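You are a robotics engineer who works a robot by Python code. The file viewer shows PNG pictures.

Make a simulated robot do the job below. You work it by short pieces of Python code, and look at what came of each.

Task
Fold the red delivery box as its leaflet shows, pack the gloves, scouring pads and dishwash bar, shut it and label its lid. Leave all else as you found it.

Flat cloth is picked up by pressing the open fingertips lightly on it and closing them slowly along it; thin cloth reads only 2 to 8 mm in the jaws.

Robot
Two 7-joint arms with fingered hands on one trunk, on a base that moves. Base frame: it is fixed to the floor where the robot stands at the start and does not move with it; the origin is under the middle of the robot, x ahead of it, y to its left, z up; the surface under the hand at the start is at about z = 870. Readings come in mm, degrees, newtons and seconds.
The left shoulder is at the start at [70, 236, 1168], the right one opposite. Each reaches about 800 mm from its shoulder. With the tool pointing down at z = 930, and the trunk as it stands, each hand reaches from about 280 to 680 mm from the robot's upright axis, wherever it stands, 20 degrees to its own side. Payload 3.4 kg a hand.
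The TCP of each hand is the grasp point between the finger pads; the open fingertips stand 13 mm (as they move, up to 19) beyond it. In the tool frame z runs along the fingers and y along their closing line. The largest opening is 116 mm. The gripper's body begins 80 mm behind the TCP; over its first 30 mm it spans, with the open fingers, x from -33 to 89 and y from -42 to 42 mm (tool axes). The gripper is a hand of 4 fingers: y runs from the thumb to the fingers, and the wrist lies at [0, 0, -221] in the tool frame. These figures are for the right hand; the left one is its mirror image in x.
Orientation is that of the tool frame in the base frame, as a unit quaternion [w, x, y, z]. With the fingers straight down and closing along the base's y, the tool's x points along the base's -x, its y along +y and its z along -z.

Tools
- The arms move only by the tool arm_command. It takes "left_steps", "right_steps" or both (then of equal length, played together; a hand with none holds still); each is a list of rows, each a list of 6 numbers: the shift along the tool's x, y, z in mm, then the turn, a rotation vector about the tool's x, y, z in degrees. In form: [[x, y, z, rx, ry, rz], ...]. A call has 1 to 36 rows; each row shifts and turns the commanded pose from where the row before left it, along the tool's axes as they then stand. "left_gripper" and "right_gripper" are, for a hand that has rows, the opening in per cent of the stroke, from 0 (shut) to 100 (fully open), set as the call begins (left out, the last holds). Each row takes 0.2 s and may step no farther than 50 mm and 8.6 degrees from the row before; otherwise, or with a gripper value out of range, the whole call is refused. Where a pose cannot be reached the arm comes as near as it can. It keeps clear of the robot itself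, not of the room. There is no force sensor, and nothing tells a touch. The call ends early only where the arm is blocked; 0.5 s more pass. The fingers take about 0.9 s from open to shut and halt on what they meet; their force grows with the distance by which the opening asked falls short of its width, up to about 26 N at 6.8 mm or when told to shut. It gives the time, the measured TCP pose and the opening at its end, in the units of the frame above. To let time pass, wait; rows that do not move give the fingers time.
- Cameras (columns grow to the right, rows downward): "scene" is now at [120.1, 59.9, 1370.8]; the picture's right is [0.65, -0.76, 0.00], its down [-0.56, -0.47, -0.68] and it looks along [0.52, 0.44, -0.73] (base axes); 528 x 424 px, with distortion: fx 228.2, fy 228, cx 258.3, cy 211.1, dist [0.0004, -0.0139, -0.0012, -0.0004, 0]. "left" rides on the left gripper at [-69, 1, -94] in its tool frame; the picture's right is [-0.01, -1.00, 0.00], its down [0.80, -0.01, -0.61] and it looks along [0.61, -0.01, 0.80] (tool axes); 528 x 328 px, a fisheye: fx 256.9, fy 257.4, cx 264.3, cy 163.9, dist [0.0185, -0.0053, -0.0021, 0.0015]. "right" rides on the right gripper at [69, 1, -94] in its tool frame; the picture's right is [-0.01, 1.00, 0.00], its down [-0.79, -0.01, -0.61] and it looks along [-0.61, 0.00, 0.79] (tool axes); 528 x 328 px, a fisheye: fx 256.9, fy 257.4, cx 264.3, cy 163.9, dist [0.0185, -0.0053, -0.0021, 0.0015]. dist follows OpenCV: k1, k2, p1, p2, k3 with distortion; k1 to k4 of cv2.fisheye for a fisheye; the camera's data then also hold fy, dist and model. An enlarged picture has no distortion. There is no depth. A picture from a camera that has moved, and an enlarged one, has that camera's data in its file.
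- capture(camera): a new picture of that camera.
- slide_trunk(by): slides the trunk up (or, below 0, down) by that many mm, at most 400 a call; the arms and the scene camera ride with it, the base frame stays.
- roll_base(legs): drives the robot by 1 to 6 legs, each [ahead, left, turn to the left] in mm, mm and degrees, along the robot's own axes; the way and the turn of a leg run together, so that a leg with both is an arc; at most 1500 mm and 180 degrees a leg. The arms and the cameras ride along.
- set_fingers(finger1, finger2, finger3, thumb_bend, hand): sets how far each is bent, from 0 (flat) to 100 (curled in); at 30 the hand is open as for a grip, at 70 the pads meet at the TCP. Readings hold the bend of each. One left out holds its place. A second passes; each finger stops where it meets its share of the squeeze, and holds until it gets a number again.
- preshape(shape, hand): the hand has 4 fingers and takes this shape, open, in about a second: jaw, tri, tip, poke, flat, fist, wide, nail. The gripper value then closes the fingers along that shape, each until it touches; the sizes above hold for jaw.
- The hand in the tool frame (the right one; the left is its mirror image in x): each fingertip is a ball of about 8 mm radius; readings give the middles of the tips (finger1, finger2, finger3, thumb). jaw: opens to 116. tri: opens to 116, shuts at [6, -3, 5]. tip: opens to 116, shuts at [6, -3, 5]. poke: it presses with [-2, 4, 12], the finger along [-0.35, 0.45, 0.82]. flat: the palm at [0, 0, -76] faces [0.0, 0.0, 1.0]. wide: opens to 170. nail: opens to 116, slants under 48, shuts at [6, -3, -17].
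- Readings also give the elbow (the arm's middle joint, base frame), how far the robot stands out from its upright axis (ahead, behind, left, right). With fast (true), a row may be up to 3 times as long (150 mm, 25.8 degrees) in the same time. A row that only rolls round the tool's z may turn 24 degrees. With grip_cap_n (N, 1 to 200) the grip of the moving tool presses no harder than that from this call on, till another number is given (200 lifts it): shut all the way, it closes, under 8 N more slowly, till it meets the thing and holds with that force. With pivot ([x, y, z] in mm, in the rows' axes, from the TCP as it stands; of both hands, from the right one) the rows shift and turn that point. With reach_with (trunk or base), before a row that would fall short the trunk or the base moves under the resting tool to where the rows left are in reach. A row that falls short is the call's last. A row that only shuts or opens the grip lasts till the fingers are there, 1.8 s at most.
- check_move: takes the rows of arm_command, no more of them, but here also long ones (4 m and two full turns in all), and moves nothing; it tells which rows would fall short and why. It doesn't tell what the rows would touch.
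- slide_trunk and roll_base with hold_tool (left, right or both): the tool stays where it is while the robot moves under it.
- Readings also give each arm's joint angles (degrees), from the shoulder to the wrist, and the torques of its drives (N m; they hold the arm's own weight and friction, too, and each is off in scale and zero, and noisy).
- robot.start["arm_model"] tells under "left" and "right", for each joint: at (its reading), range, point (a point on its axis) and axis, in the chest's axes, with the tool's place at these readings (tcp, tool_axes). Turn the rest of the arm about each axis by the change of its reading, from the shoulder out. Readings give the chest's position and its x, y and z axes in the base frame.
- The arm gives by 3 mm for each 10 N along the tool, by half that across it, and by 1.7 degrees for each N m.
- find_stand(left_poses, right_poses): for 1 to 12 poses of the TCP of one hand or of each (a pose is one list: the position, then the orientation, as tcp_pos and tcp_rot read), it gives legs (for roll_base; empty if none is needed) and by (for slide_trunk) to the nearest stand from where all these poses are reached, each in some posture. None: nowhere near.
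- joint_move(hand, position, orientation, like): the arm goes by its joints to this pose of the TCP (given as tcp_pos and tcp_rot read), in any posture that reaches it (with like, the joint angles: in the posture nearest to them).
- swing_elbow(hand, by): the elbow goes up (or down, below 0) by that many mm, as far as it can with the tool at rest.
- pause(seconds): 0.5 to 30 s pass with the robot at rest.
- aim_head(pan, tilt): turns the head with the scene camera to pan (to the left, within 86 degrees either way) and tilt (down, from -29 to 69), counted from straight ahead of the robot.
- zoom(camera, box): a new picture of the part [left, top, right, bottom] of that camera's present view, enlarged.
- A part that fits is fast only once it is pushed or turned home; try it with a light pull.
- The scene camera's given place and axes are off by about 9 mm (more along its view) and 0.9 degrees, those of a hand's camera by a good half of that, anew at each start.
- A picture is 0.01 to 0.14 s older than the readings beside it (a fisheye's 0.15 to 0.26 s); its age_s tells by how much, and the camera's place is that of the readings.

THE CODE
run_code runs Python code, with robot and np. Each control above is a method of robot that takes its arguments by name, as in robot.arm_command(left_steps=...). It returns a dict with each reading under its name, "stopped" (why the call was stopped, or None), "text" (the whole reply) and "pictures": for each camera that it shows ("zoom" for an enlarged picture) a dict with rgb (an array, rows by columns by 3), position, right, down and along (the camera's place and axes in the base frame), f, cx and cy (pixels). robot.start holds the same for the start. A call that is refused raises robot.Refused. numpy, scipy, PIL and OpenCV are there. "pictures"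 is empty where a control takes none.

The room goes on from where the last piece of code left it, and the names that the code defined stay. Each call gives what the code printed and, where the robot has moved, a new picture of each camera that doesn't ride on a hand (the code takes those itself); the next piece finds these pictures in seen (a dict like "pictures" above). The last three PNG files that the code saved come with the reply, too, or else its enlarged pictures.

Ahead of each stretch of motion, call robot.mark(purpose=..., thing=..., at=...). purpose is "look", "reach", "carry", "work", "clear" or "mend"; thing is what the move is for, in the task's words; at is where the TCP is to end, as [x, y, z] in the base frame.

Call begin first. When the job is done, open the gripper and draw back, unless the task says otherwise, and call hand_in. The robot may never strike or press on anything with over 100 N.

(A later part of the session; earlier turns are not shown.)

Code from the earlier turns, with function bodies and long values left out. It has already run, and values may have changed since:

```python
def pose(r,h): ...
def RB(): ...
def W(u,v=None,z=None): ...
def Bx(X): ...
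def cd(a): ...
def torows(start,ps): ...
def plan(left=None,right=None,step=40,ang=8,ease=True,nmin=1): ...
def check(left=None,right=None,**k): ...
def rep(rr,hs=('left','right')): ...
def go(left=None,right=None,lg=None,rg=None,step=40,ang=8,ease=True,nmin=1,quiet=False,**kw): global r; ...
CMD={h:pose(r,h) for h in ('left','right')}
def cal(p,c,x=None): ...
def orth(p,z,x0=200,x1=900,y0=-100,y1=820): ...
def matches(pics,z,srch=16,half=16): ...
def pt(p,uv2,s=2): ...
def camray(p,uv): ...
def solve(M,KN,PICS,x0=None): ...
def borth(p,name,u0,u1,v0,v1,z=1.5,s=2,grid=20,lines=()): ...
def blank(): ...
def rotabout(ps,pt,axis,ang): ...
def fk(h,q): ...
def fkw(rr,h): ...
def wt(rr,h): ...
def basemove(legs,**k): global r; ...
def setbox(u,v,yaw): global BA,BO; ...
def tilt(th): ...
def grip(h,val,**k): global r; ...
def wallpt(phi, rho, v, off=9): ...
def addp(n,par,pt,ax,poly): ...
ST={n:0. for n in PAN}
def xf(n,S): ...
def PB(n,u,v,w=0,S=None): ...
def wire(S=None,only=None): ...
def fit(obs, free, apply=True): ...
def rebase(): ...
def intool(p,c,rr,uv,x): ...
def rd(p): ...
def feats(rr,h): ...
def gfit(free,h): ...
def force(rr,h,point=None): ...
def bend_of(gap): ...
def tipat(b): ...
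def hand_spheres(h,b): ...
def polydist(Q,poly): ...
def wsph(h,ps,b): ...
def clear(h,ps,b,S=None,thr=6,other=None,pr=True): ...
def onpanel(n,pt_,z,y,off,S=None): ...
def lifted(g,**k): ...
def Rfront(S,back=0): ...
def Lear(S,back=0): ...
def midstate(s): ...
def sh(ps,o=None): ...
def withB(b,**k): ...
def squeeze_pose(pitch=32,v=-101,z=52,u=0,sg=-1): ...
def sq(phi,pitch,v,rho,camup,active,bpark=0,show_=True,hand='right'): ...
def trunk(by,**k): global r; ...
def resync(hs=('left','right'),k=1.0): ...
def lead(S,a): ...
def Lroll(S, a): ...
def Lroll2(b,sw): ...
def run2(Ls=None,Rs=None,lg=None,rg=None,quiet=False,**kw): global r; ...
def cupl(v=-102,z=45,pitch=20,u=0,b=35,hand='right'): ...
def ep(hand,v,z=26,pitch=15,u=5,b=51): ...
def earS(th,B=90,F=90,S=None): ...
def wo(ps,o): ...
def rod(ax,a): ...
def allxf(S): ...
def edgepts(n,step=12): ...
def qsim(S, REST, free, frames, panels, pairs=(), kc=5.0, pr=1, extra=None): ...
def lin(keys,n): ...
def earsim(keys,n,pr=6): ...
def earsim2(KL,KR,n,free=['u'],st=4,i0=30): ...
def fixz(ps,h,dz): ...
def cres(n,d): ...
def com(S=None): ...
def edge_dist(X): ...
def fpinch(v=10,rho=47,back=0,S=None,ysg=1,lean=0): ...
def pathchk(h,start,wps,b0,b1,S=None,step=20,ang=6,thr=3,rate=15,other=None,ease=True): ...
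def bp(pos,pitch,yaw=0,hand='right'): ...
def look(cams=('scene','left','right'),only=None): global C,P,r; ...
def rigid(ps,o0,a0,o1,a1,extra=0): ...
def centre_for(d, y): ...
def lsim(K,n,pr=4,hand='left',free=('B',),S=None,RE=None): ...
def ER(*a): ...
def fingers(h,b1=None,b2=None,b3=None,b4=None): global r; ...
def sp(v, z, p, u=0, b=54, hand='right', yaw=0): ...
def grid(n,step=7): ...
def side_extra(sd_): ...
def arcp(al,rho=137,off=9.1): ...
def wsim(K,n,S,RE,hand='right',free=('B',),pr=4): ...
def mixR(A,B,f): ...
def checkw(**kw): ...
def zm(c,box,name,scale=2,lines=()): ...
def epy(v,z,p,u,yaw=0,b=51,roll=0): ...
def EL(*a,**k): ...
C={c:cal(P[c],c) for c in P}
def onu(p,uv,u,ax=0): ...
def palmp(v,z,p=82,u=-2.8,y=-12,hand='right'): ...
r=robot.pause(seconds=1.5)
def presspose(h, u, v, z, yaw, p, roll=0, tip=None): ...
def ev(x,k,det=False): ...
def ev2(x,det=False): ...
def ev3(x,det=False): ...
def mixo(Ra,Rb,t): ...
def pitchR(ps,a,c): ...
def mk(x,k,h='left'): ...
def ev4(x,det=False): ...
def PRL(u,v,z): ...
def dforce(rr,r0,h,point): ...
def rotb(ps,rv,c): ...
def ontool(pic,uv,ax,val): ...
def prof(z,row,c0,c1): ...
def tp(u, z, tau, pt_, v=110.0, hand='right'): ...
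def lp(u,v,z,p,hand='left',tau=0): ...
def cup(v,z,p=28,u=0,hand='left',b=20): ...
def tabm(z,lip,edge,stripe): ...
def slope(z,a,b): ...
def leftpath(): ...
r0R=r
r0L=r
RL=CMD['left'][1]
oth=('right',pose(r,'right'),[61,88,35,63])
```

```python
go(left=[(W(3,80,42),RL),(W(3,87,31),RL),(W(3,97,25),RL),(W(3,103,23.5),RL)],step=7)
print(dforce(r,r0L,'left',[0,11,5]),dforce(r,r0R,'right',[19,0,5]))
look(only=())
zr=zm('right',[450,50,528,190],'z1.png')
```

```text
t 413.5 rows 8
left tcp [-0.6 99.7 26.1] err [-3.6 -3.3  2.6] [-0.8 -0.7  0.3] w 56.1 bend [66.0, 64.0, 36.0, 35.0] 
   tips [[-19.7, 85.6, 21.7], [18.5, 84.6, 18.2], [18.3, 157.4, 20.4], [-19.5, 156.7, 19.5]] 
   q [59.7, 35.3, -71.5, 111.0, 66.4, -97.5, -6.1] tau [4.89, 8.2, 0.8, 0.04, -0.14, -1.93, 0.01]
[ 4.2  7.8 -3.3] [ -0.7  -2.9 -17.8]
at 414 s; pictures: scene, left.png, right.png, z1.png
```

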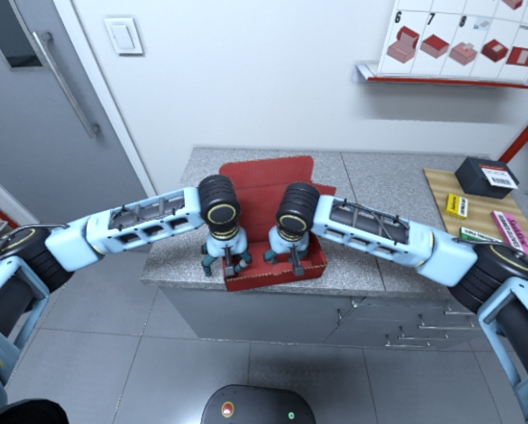

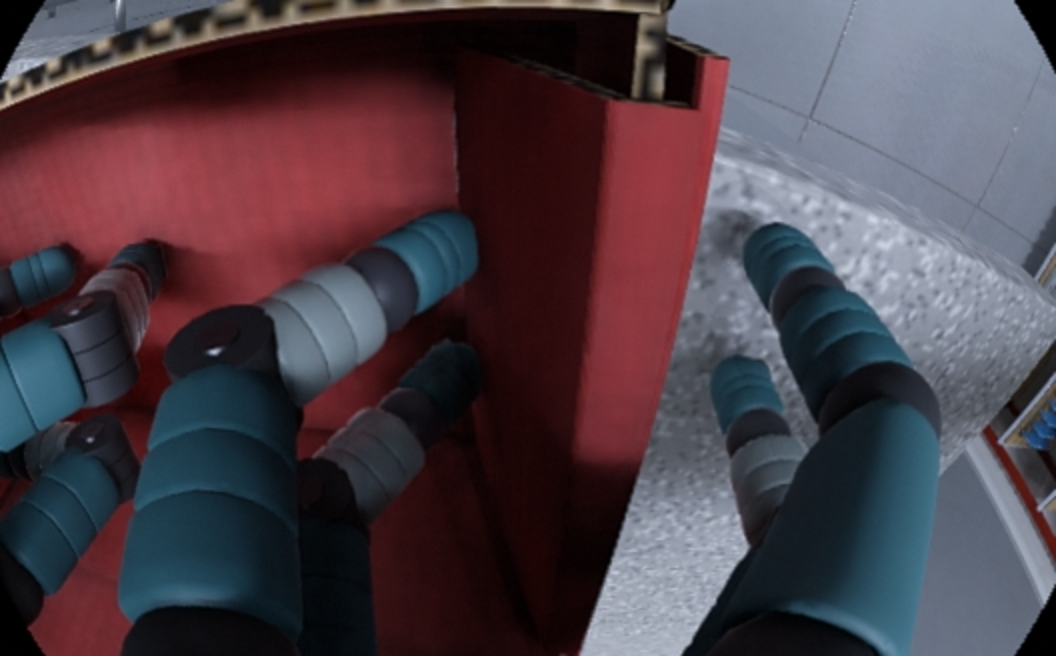

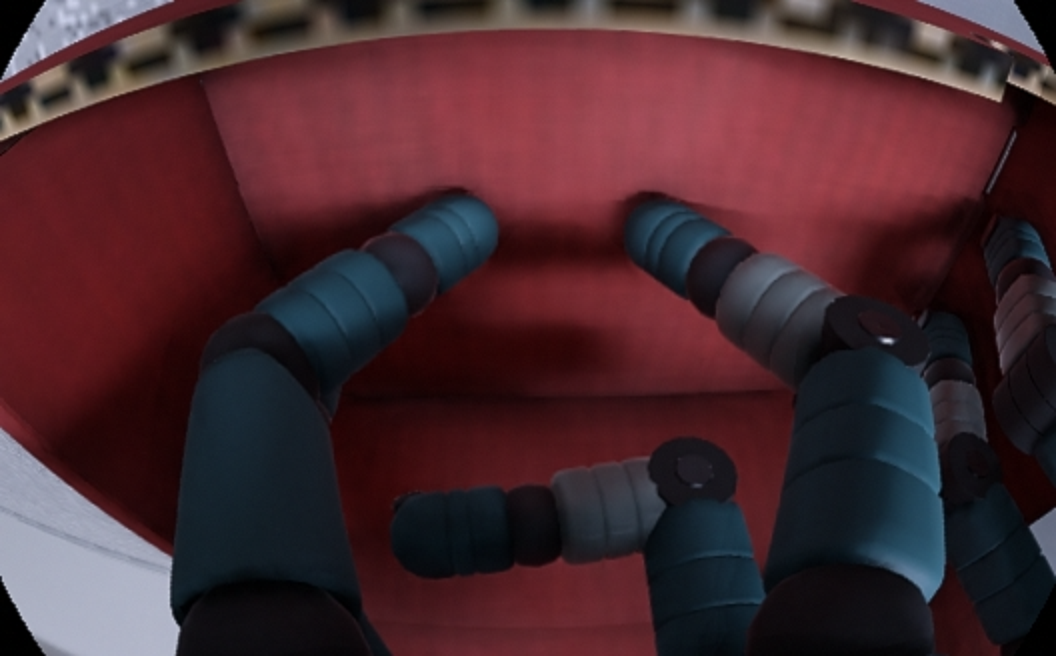

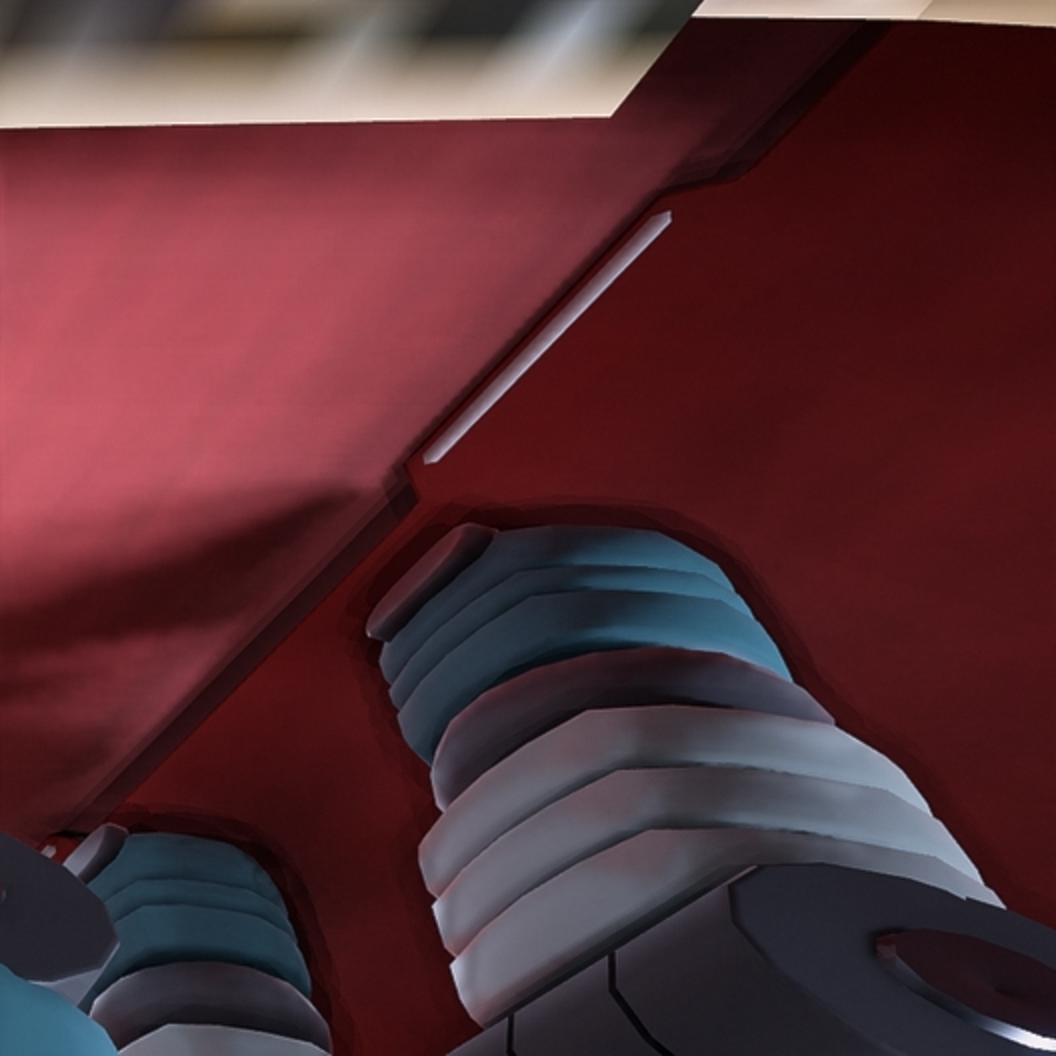

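```python
for uv in [(657,197),(407,463)]: print('tab',onu(zr,uv,2.3,2))
for uv in [(203,83),(240,183),(270,258)]: print('right wall foot',onu(C['right'],uv,2.3,2))
for uv in [(727,58),(690,280),(640,480)]: print('left wall top outer edge',onu(C['left'],uv,75,2))
for uv in [(455,110),(458,190)]: print('tab by left cam',onu(C['left'],uv,2.3,2))
rep(r,['right'])
```

```text
tab [-44.37343846  91.27274501   2.3       ]
tab [-22.98358801  91.50981266   2.3       ]
right wall foot [ -46.21038342 -101.65684074    2.3       ]
right wall foot [ -20.3757146  -100.97081712    2.3       ]
right wall foot [   2.6813046 -100.9363944    2.3      ]
left wall top outer edge [-67.49815737 117.70425375  75.        ]
left wall top outer edge [-48.74137249 118.11330938  75.        ]
left wall top outer edge [-19.71099336 118.63824238  75.        ]
tab by left cam [-44.09266699  87.2831974    2.3       ]
tab by left cam [-25.167693    87.23920878   2.3       ]
right tcp [  8.5 -33.5  19.4] err [-1.1 -1.5  3.3] [-0.3  1.2  0. ] w 26.7 bend [58.0, 100.0, 35.0, 63.0] 
   tips [[-10.0, -7.5, 11.7], [19.6, -53.5, 64.1], [29.1, -92.8, 18.6], [-10.2, -49.3, 12.3]] 
   q [64.1, 24.9, -78.1, 103.0, 57.6, -90.6, -29.7] tau [4.67, 3.76, 1.73, -0.87, -0.04, -0.74, 0.12]
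at 414 s; pictures: none, as the robot has not moved
```

```python
setbox(0,4,0)
fingers('left',72,72,57,57)
print(dforce(r,r0L,'left',[0,11,5]),dforce(r,r0R,'right',[19,0,5]))
look(only=())
zr=zm('right',[450,50,528,190],'z1.png')
```

```text
t 414.9 None
left tcp [-0.8 96.6 25.1] err [-3.8 -2.4  1.6] [-0.5 -0.5  0.6] w 26.8 bend [66.0, 65.0, 56.0, 56.0] 
   tips [[-19.8, 82.5, 20.7], [18.9, 82.2, 18.2], [18.5, 125.4, 21.0], [-20.0, 124.3, 20.2]] 
   q [59.6, 35.2, -71.5, 110.7, 66.5, -97.5, -6.1] tau [6.24, 7.85, 1.61, 0.91, -0.2, -2.01, 0.01]
[4.1 8.3 0.6] [  0.8  -4.7 -22.1]
at 415 s; pictures: scene, left.png, right.png, z1.png
```

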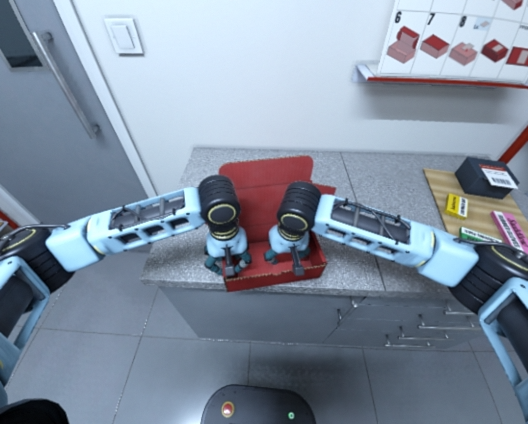

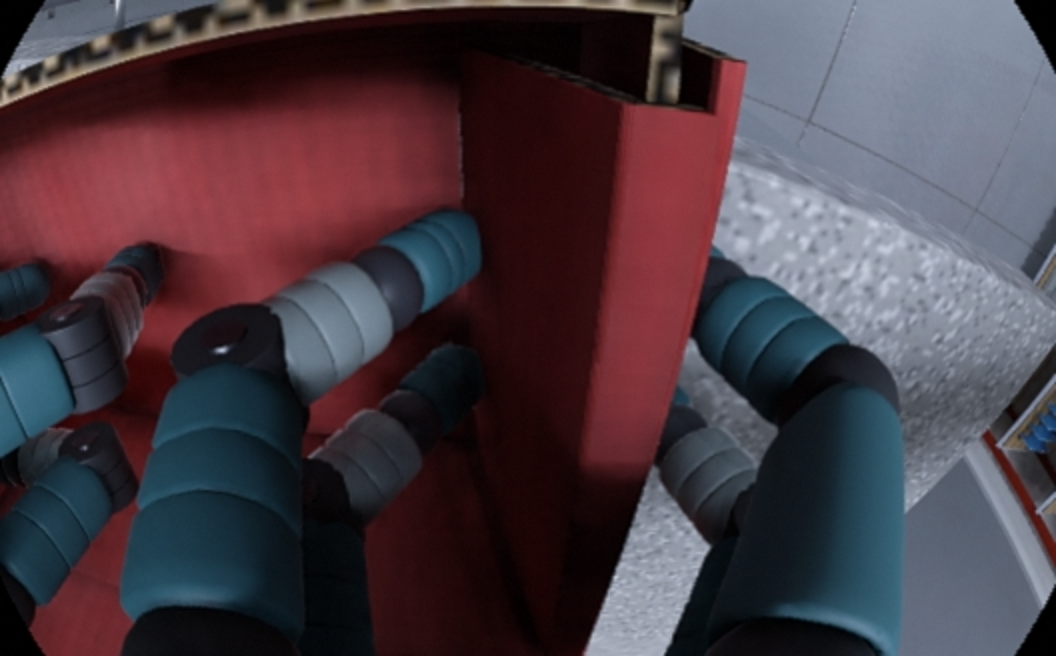

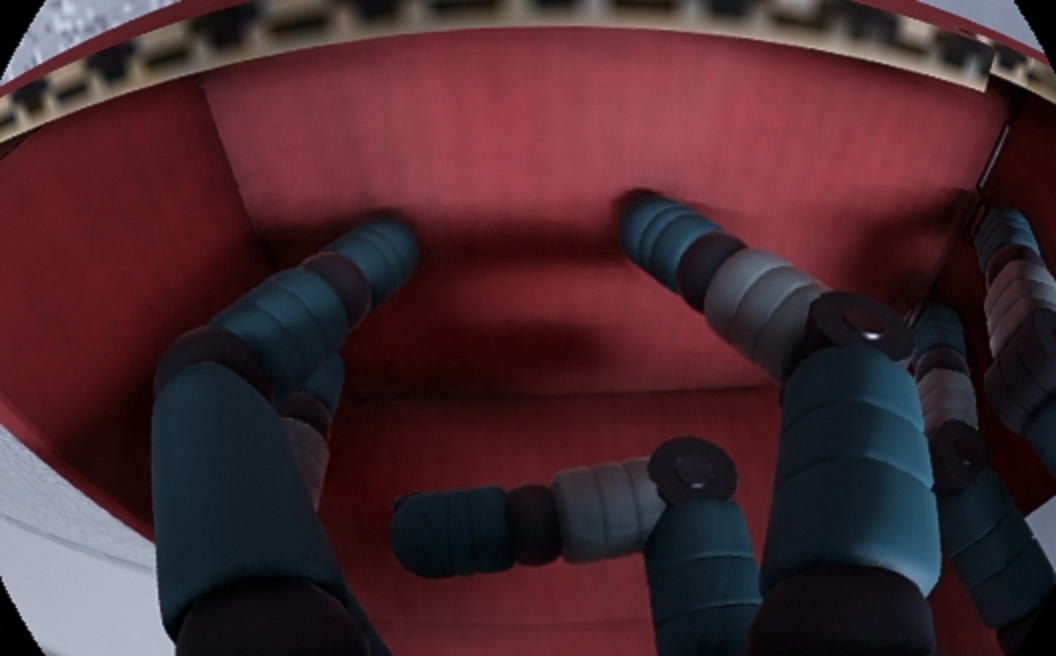

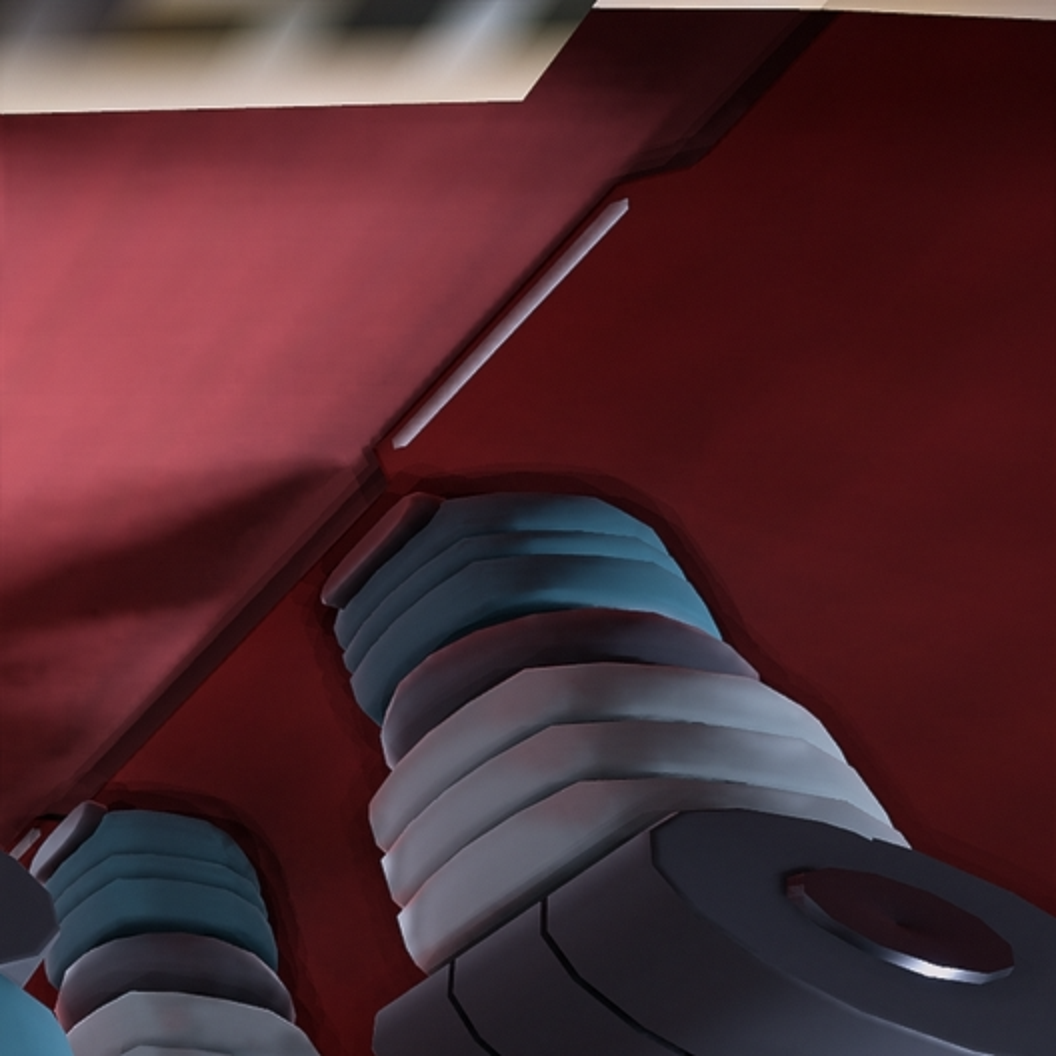

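```python
rep(r)
for uv in [(615,184),(374,447)]: print('tab',onu(zr,uv,2.3,2))
for uv in [(202,83),(238,183)]: print('right wall foot',onu(C['right'],uv,2.3,2))
zl=zm('left',[270,0,390,120],'z2.png')
```

```text
left tcp [-0.8 96.6 25.1] err [-3.8 -2.4  1.6] [-0.5 -0.5  0.6] w 26.8 bend [66.0, 65.0, 56.0, 56.0] 
   tips [[-19.8, 82.5, 20.7], [18.9, 82.2, 18.2], [18.5, 125.4, 21.0], [-20.0, 124.3, 20.2]] 
   q [59.6, 35.2, -71.5, 110.7, 66.5, -97.5, -6.1] tau [6.24, 7.85, 1.61, 0.91, -0.2, -2.01, 0.01]
right tcp [  9.4 -36.9  21.4] err [-0.1 -0.9  5.3] [ 0.3  1.2 -0.1] w 40.8 bend [58.0, 100.0, 35.0, 56.0] 
   tips [[-8.1, -12.4, 12.5], [20.4, -57.5, 65.9], [29.8, -96.3, 19.9], [-6.8, -67.5, 12.4]] 
   q [64.0, 25.2, -77.6, 103.3, 58.1, -90.4, -29.7] tau [4.46, 3.88, 0.06, -2.21, -0.51, -1.04, 0.02]
tab [-43.75275366  89.06975983   2.3       ]
tab [-22.0657262   88.98578617   2.3       ]
right wall foot [ -45.95026603 -106.96408949    2.3       ]
right wall foot [ -19.65671806 -106.57938069    2.3       ]
at 415 s; pictures: z2.png
```

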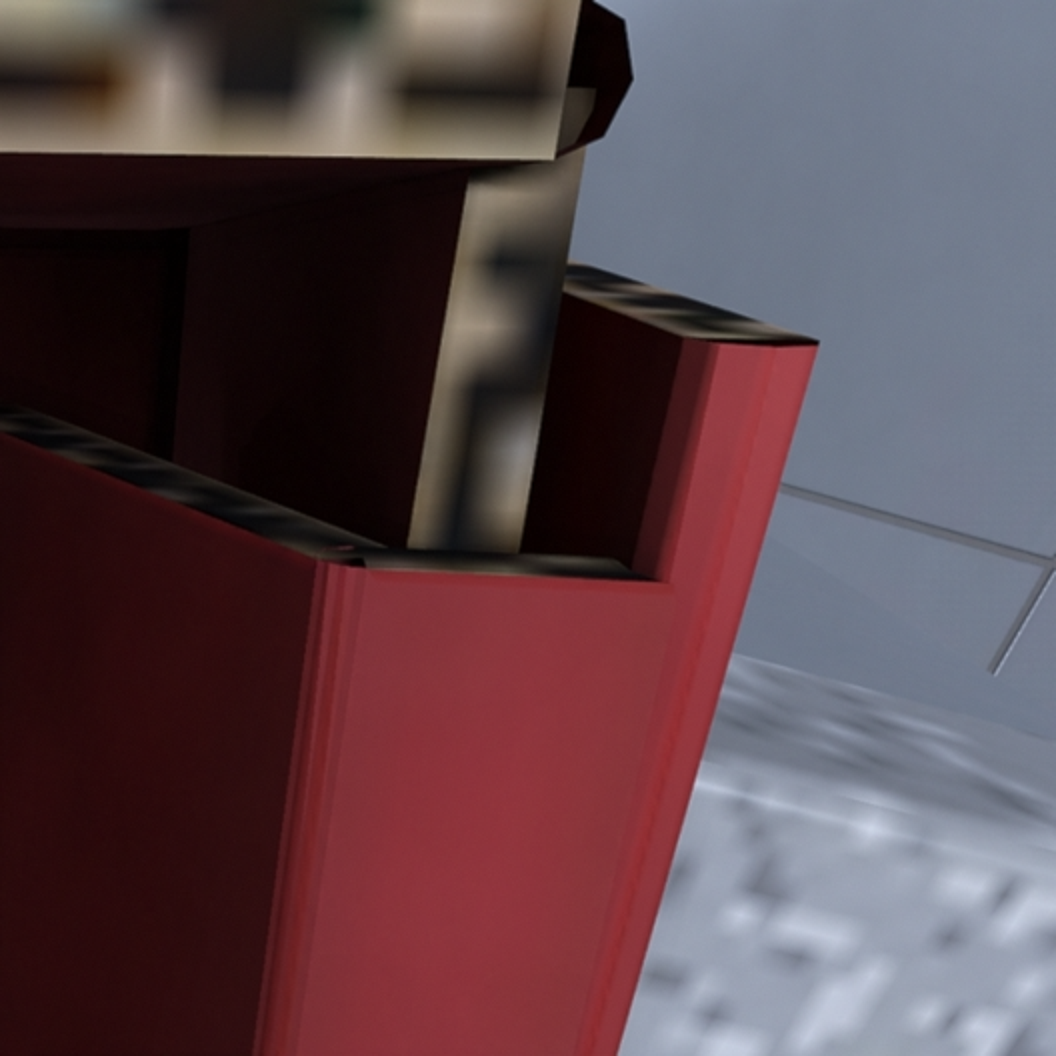

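```python
go(left=[wo(CMD['left'],RB()@np.array([0,4,0]))],step=1.2,lg=0,grip_cap_n=200)
print(dforce(r,r0L,'left',[0,11,5]),dforce(r,r0R,'right',[19,0,5]))
look(only=())
zr=zm('right',[450,50,528,190],'z1.png')
```

```text
t 416.4 rows 4
left tcp [ -1.8 104.9  21.4] err [-4.8  1.9 -2.1] [-0.3 -0.4  0.6] w 17.9 bend [72.0, 71.0, 68.0, 63.0] 
   tips [[-20.9, 98.3, 19.9], [17.3, 98.4, 18.2], [16.9, 116.7, 19.8], [-20.8, 118.0, 20.2]] 
   q [59.3, 36.4, -71.6, 111.4, 66.5, -97.5, -6.5] tau [8.81, 1.92, 5.3, 2.54, -0.43, -0.45, 0.05]
[5.4 1.4 8.2] [ -1.    1.5 -19.9]
at 416 s; pictures: scene, left.png, right.png, z1.png
```

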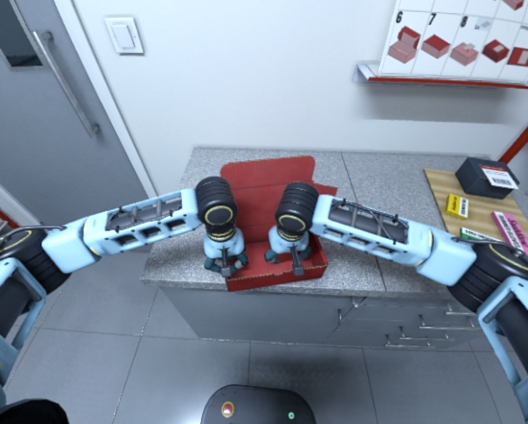

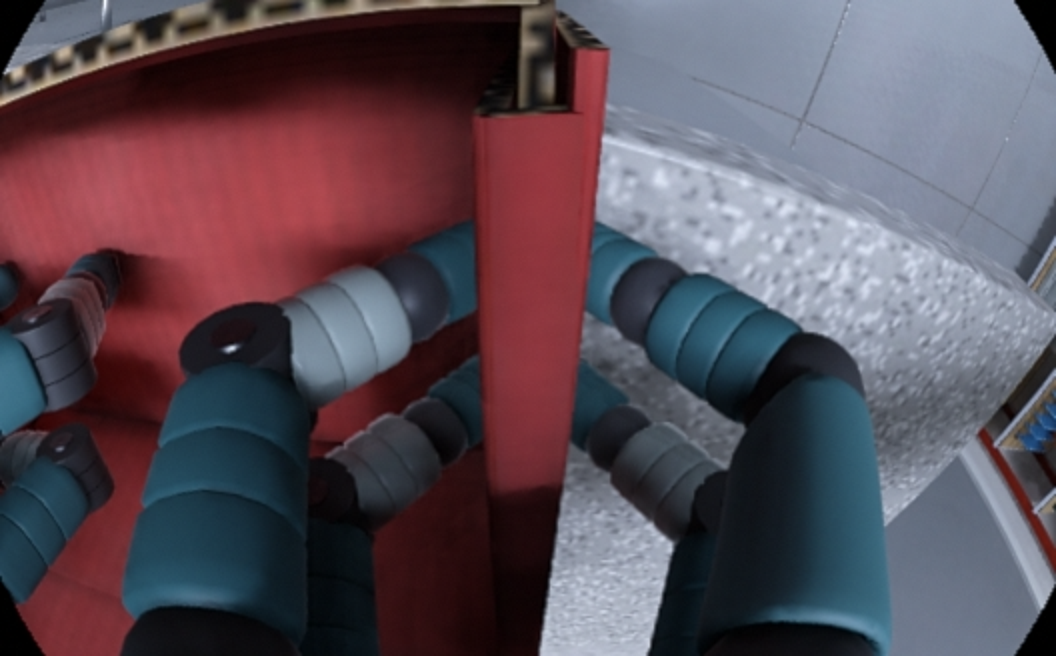

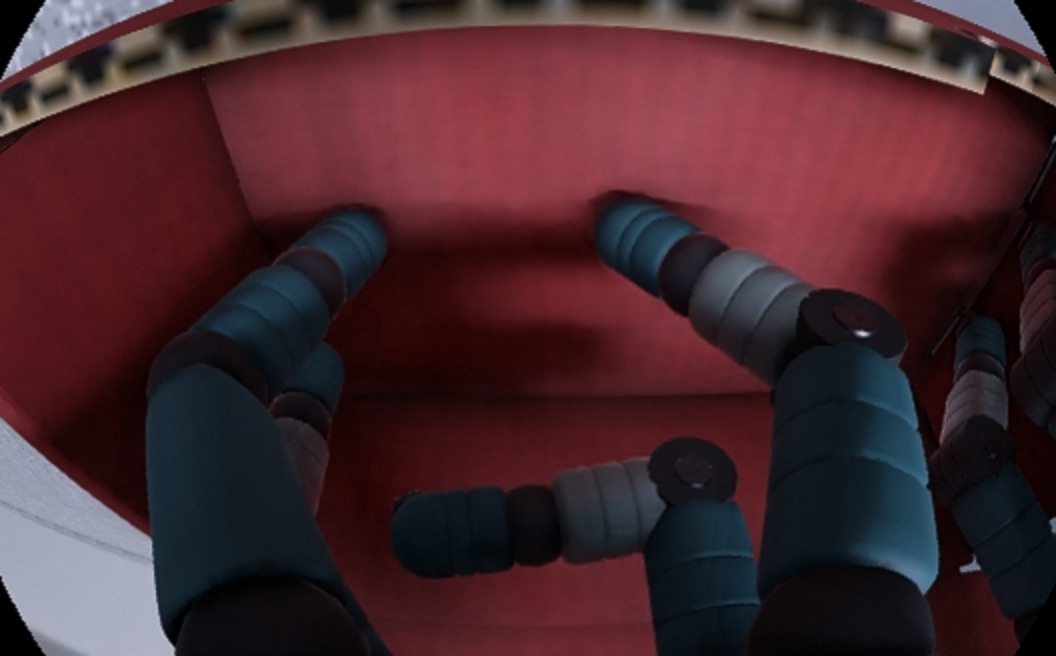

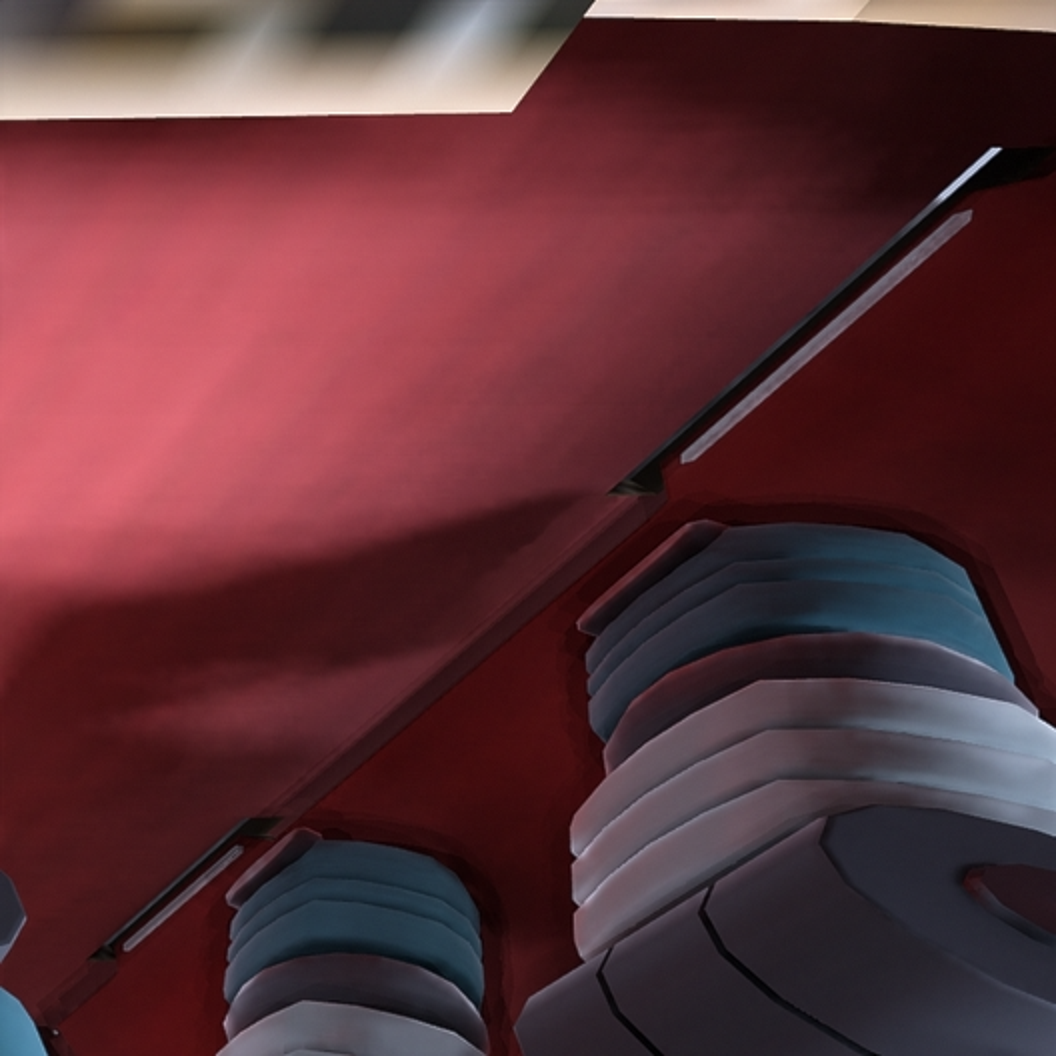

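```python
zr=zm('right',[505,62,528,112],'z1.png')
zr2=zm('right',[455,140,495,190],'z2.png')
zl=zm('left',[220,0,320,80],'z3.png')
```

```text
at 416 s; pictures: z1.png, z2.png, z3.png
```

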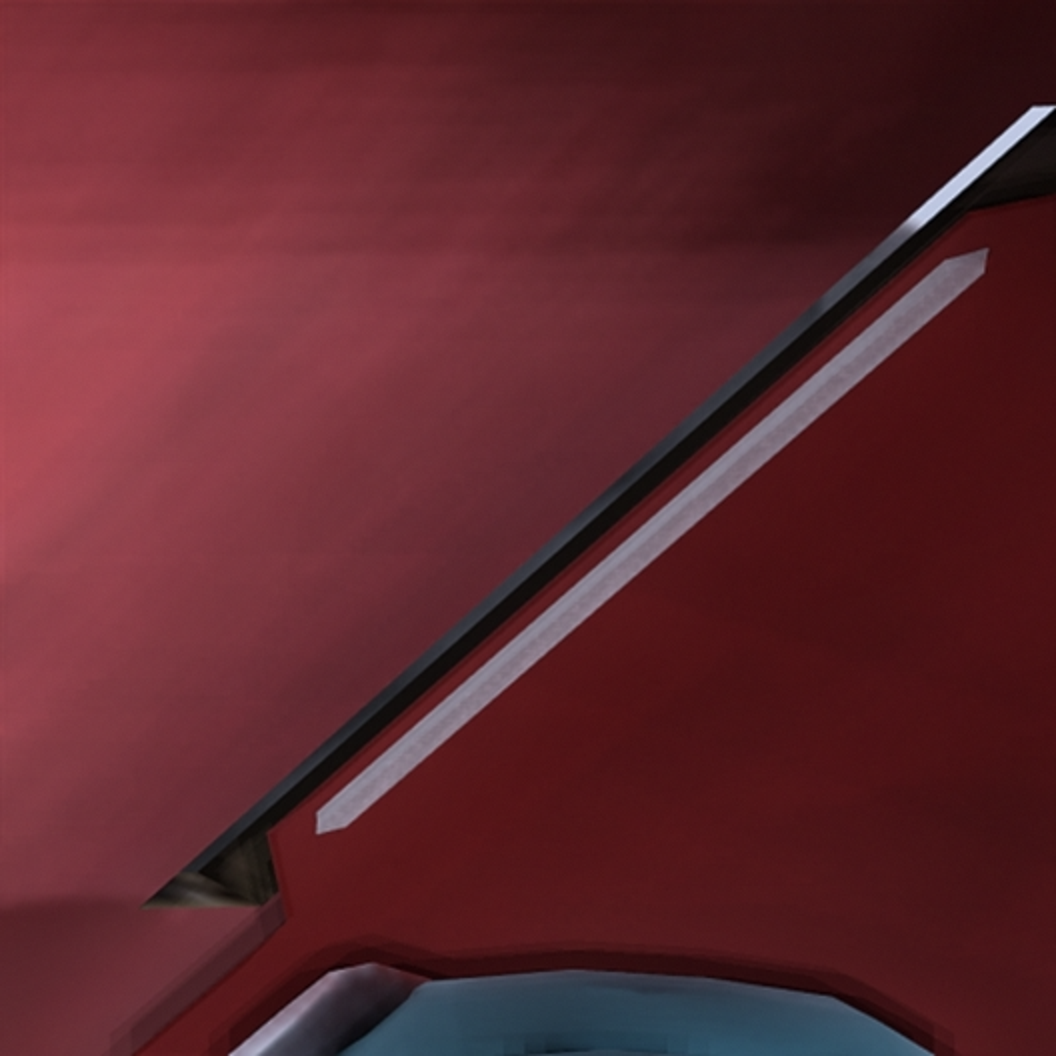

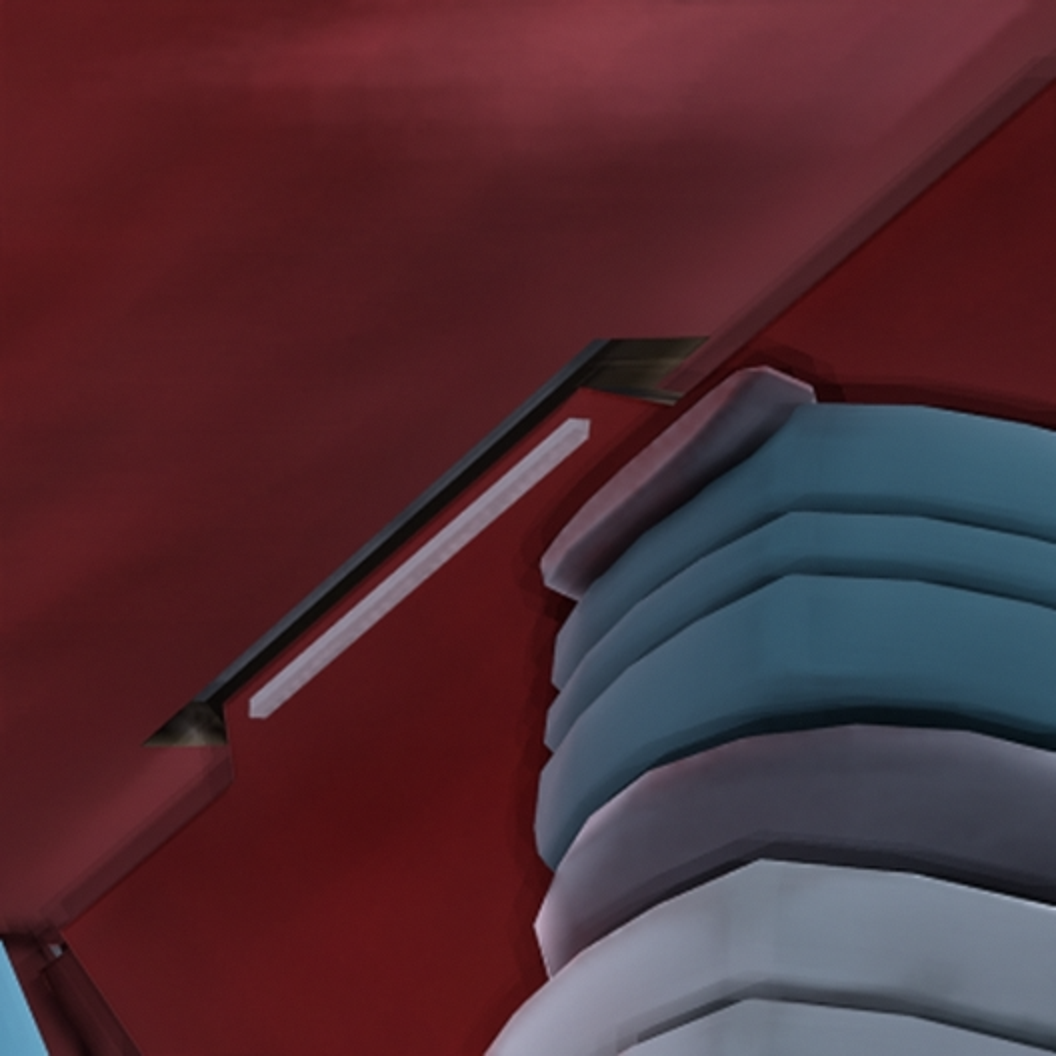

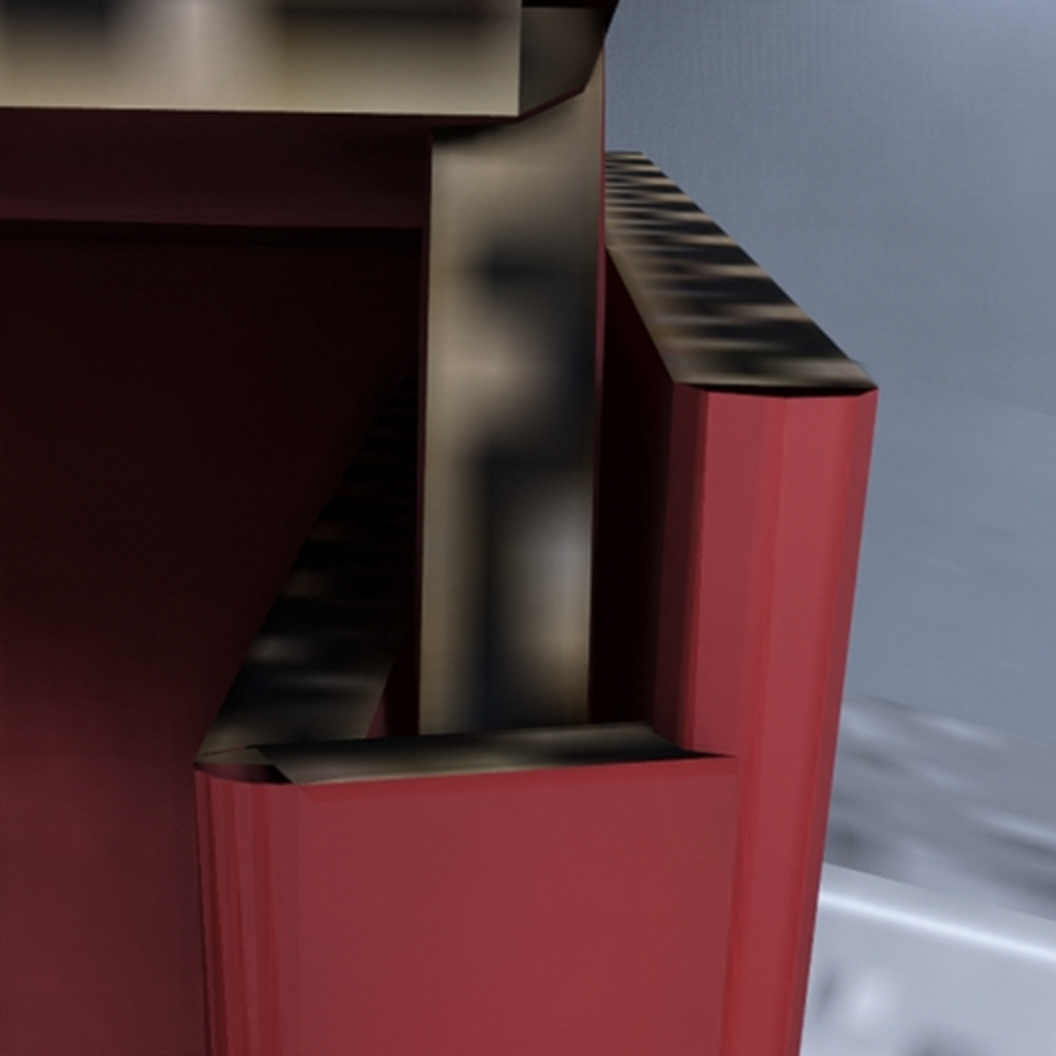

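```python
go(left=[wo(CMD['left'],RB()@np.array([0,0,-4]))],step=1.2,lg=0,grip_cap_n=10)
print(dforce(r,r0L,'left',[0,11,5]),dforce(r,r0R,'right',[19,0,5]))
look(only=())
zr=zm('right',[505,62,528,112],'z1.png')
zr2=zm('right',[455,140,495,190],'z2.png')
zl=zm('left',[220,0,320,80],'z3.png')
```

```text
t 417.7 rows 4
left tcp [ -1.8 105.1  21.6] err [-4.8  2.1  2.1] [-0.2 -0.5  0.7] w 16.2 bend [71.0, 70.0, 67.0, 64.0] 
   tips [[-20.6, 97.6, 19.8], [16.7, 97.7, 17.9], [17.3, 118.4, 18.6], [-20.8, 118.2, 19.8]] 
   q [59.2, 36.4, -71.6, 111.3, 66.3, -97.5, -6.4] tau [6.18, 1.61, 2.66, 1.24, -0.35, -0.01, 0.01]
[ 5.5 -1.  -1.5] [ -3.2   1.9 -19.1]
at 418 s; pictures: scene, z1.png, z2.png, z3.png
```

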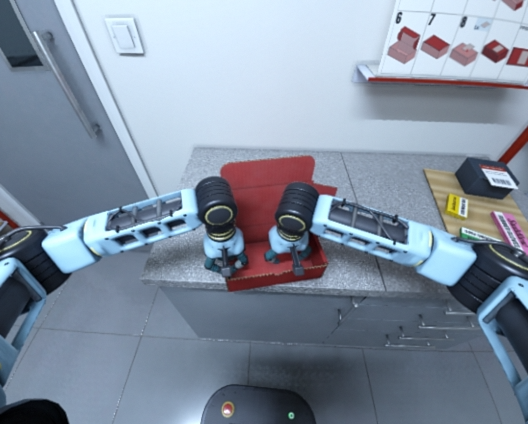

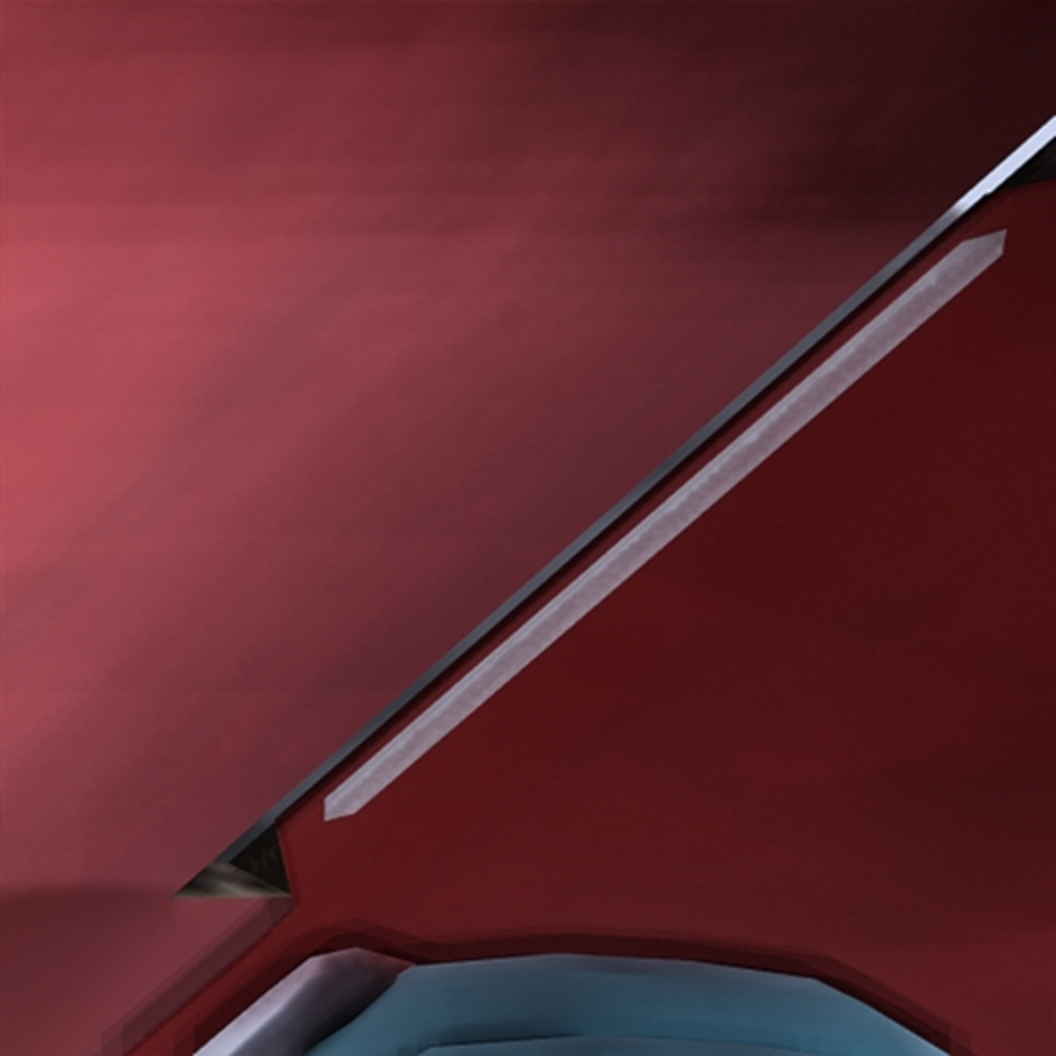

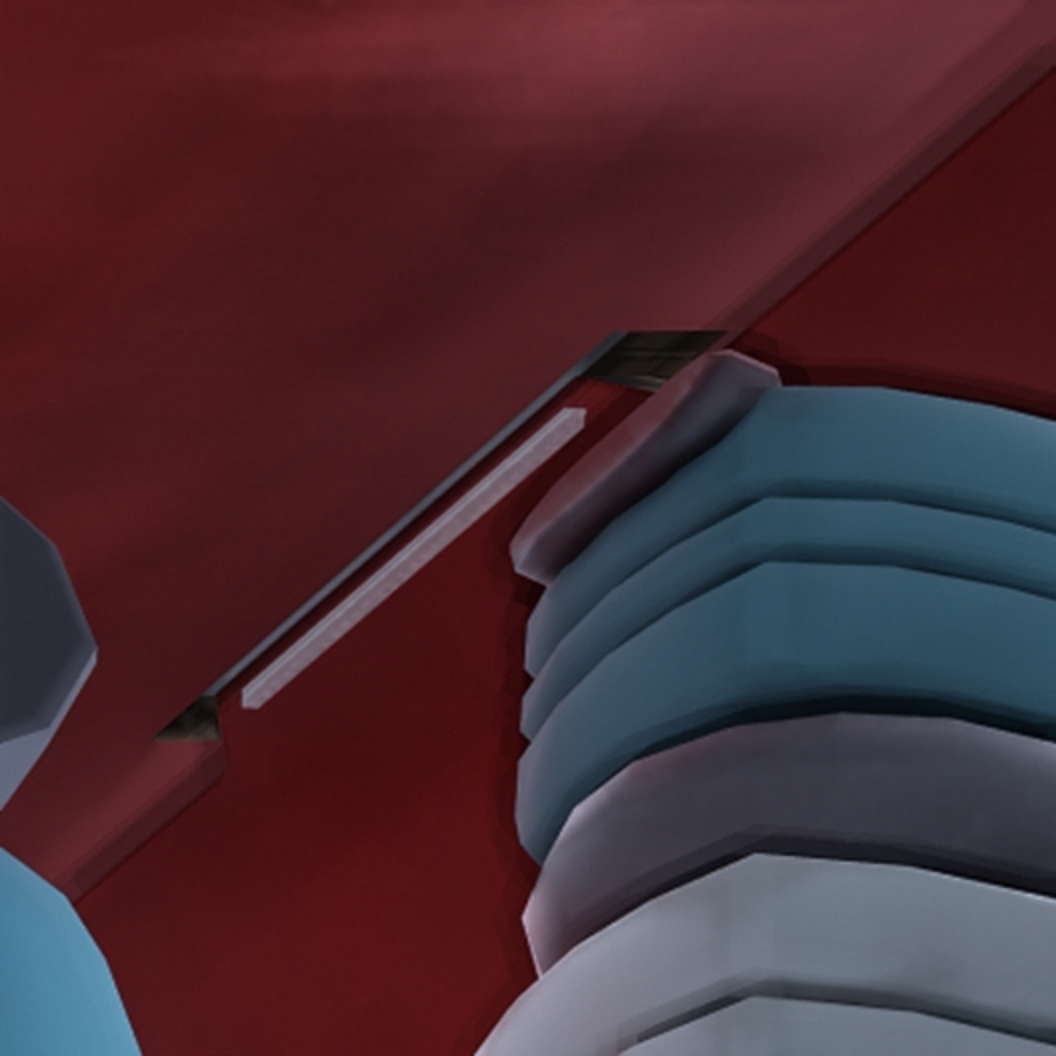

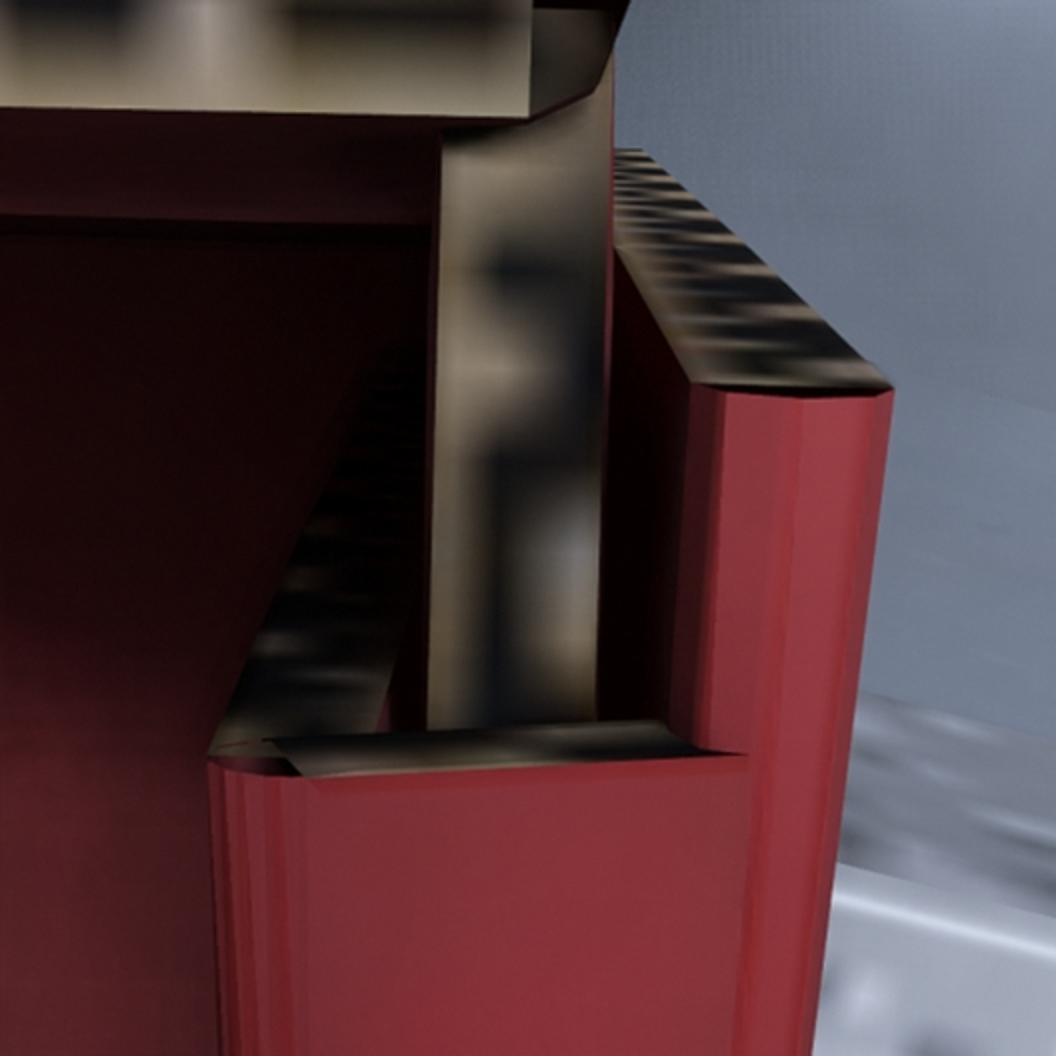

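```python
fingers('left',67,67,62,62)
look(only=())
zr=zm('right',[505,62,528,112],'z1.png')
zr2=zm('right',[455,140,495,190],'z2.png')
zl=zm('left',[220,0,320,80],'z3.png')
```

```text
t 419.6 None
left tcp [ -0.9 106.   17.9] err [-3.9  3.  -1.6] [-0.2 -0.4  0.6] w 16.8 bend [67.0, 67.0, 62.0, 62.0] 
   tips [[-20.0, 93.0, 14.9], [18.7, 93.5, 14.0], [17.6, 126.4, 13.2], [-19.6, 124.7, 13.5]] 
   q [59.0, 36.4, -71.8, 111.2, 66.0, -97.1, -6.6] tau [8.67, 0.23, 5.47, 2.66, -0.05, -0.06, 0.03]
at 420 s; pictures: scene, z1.png, z2.png, z3.png
```

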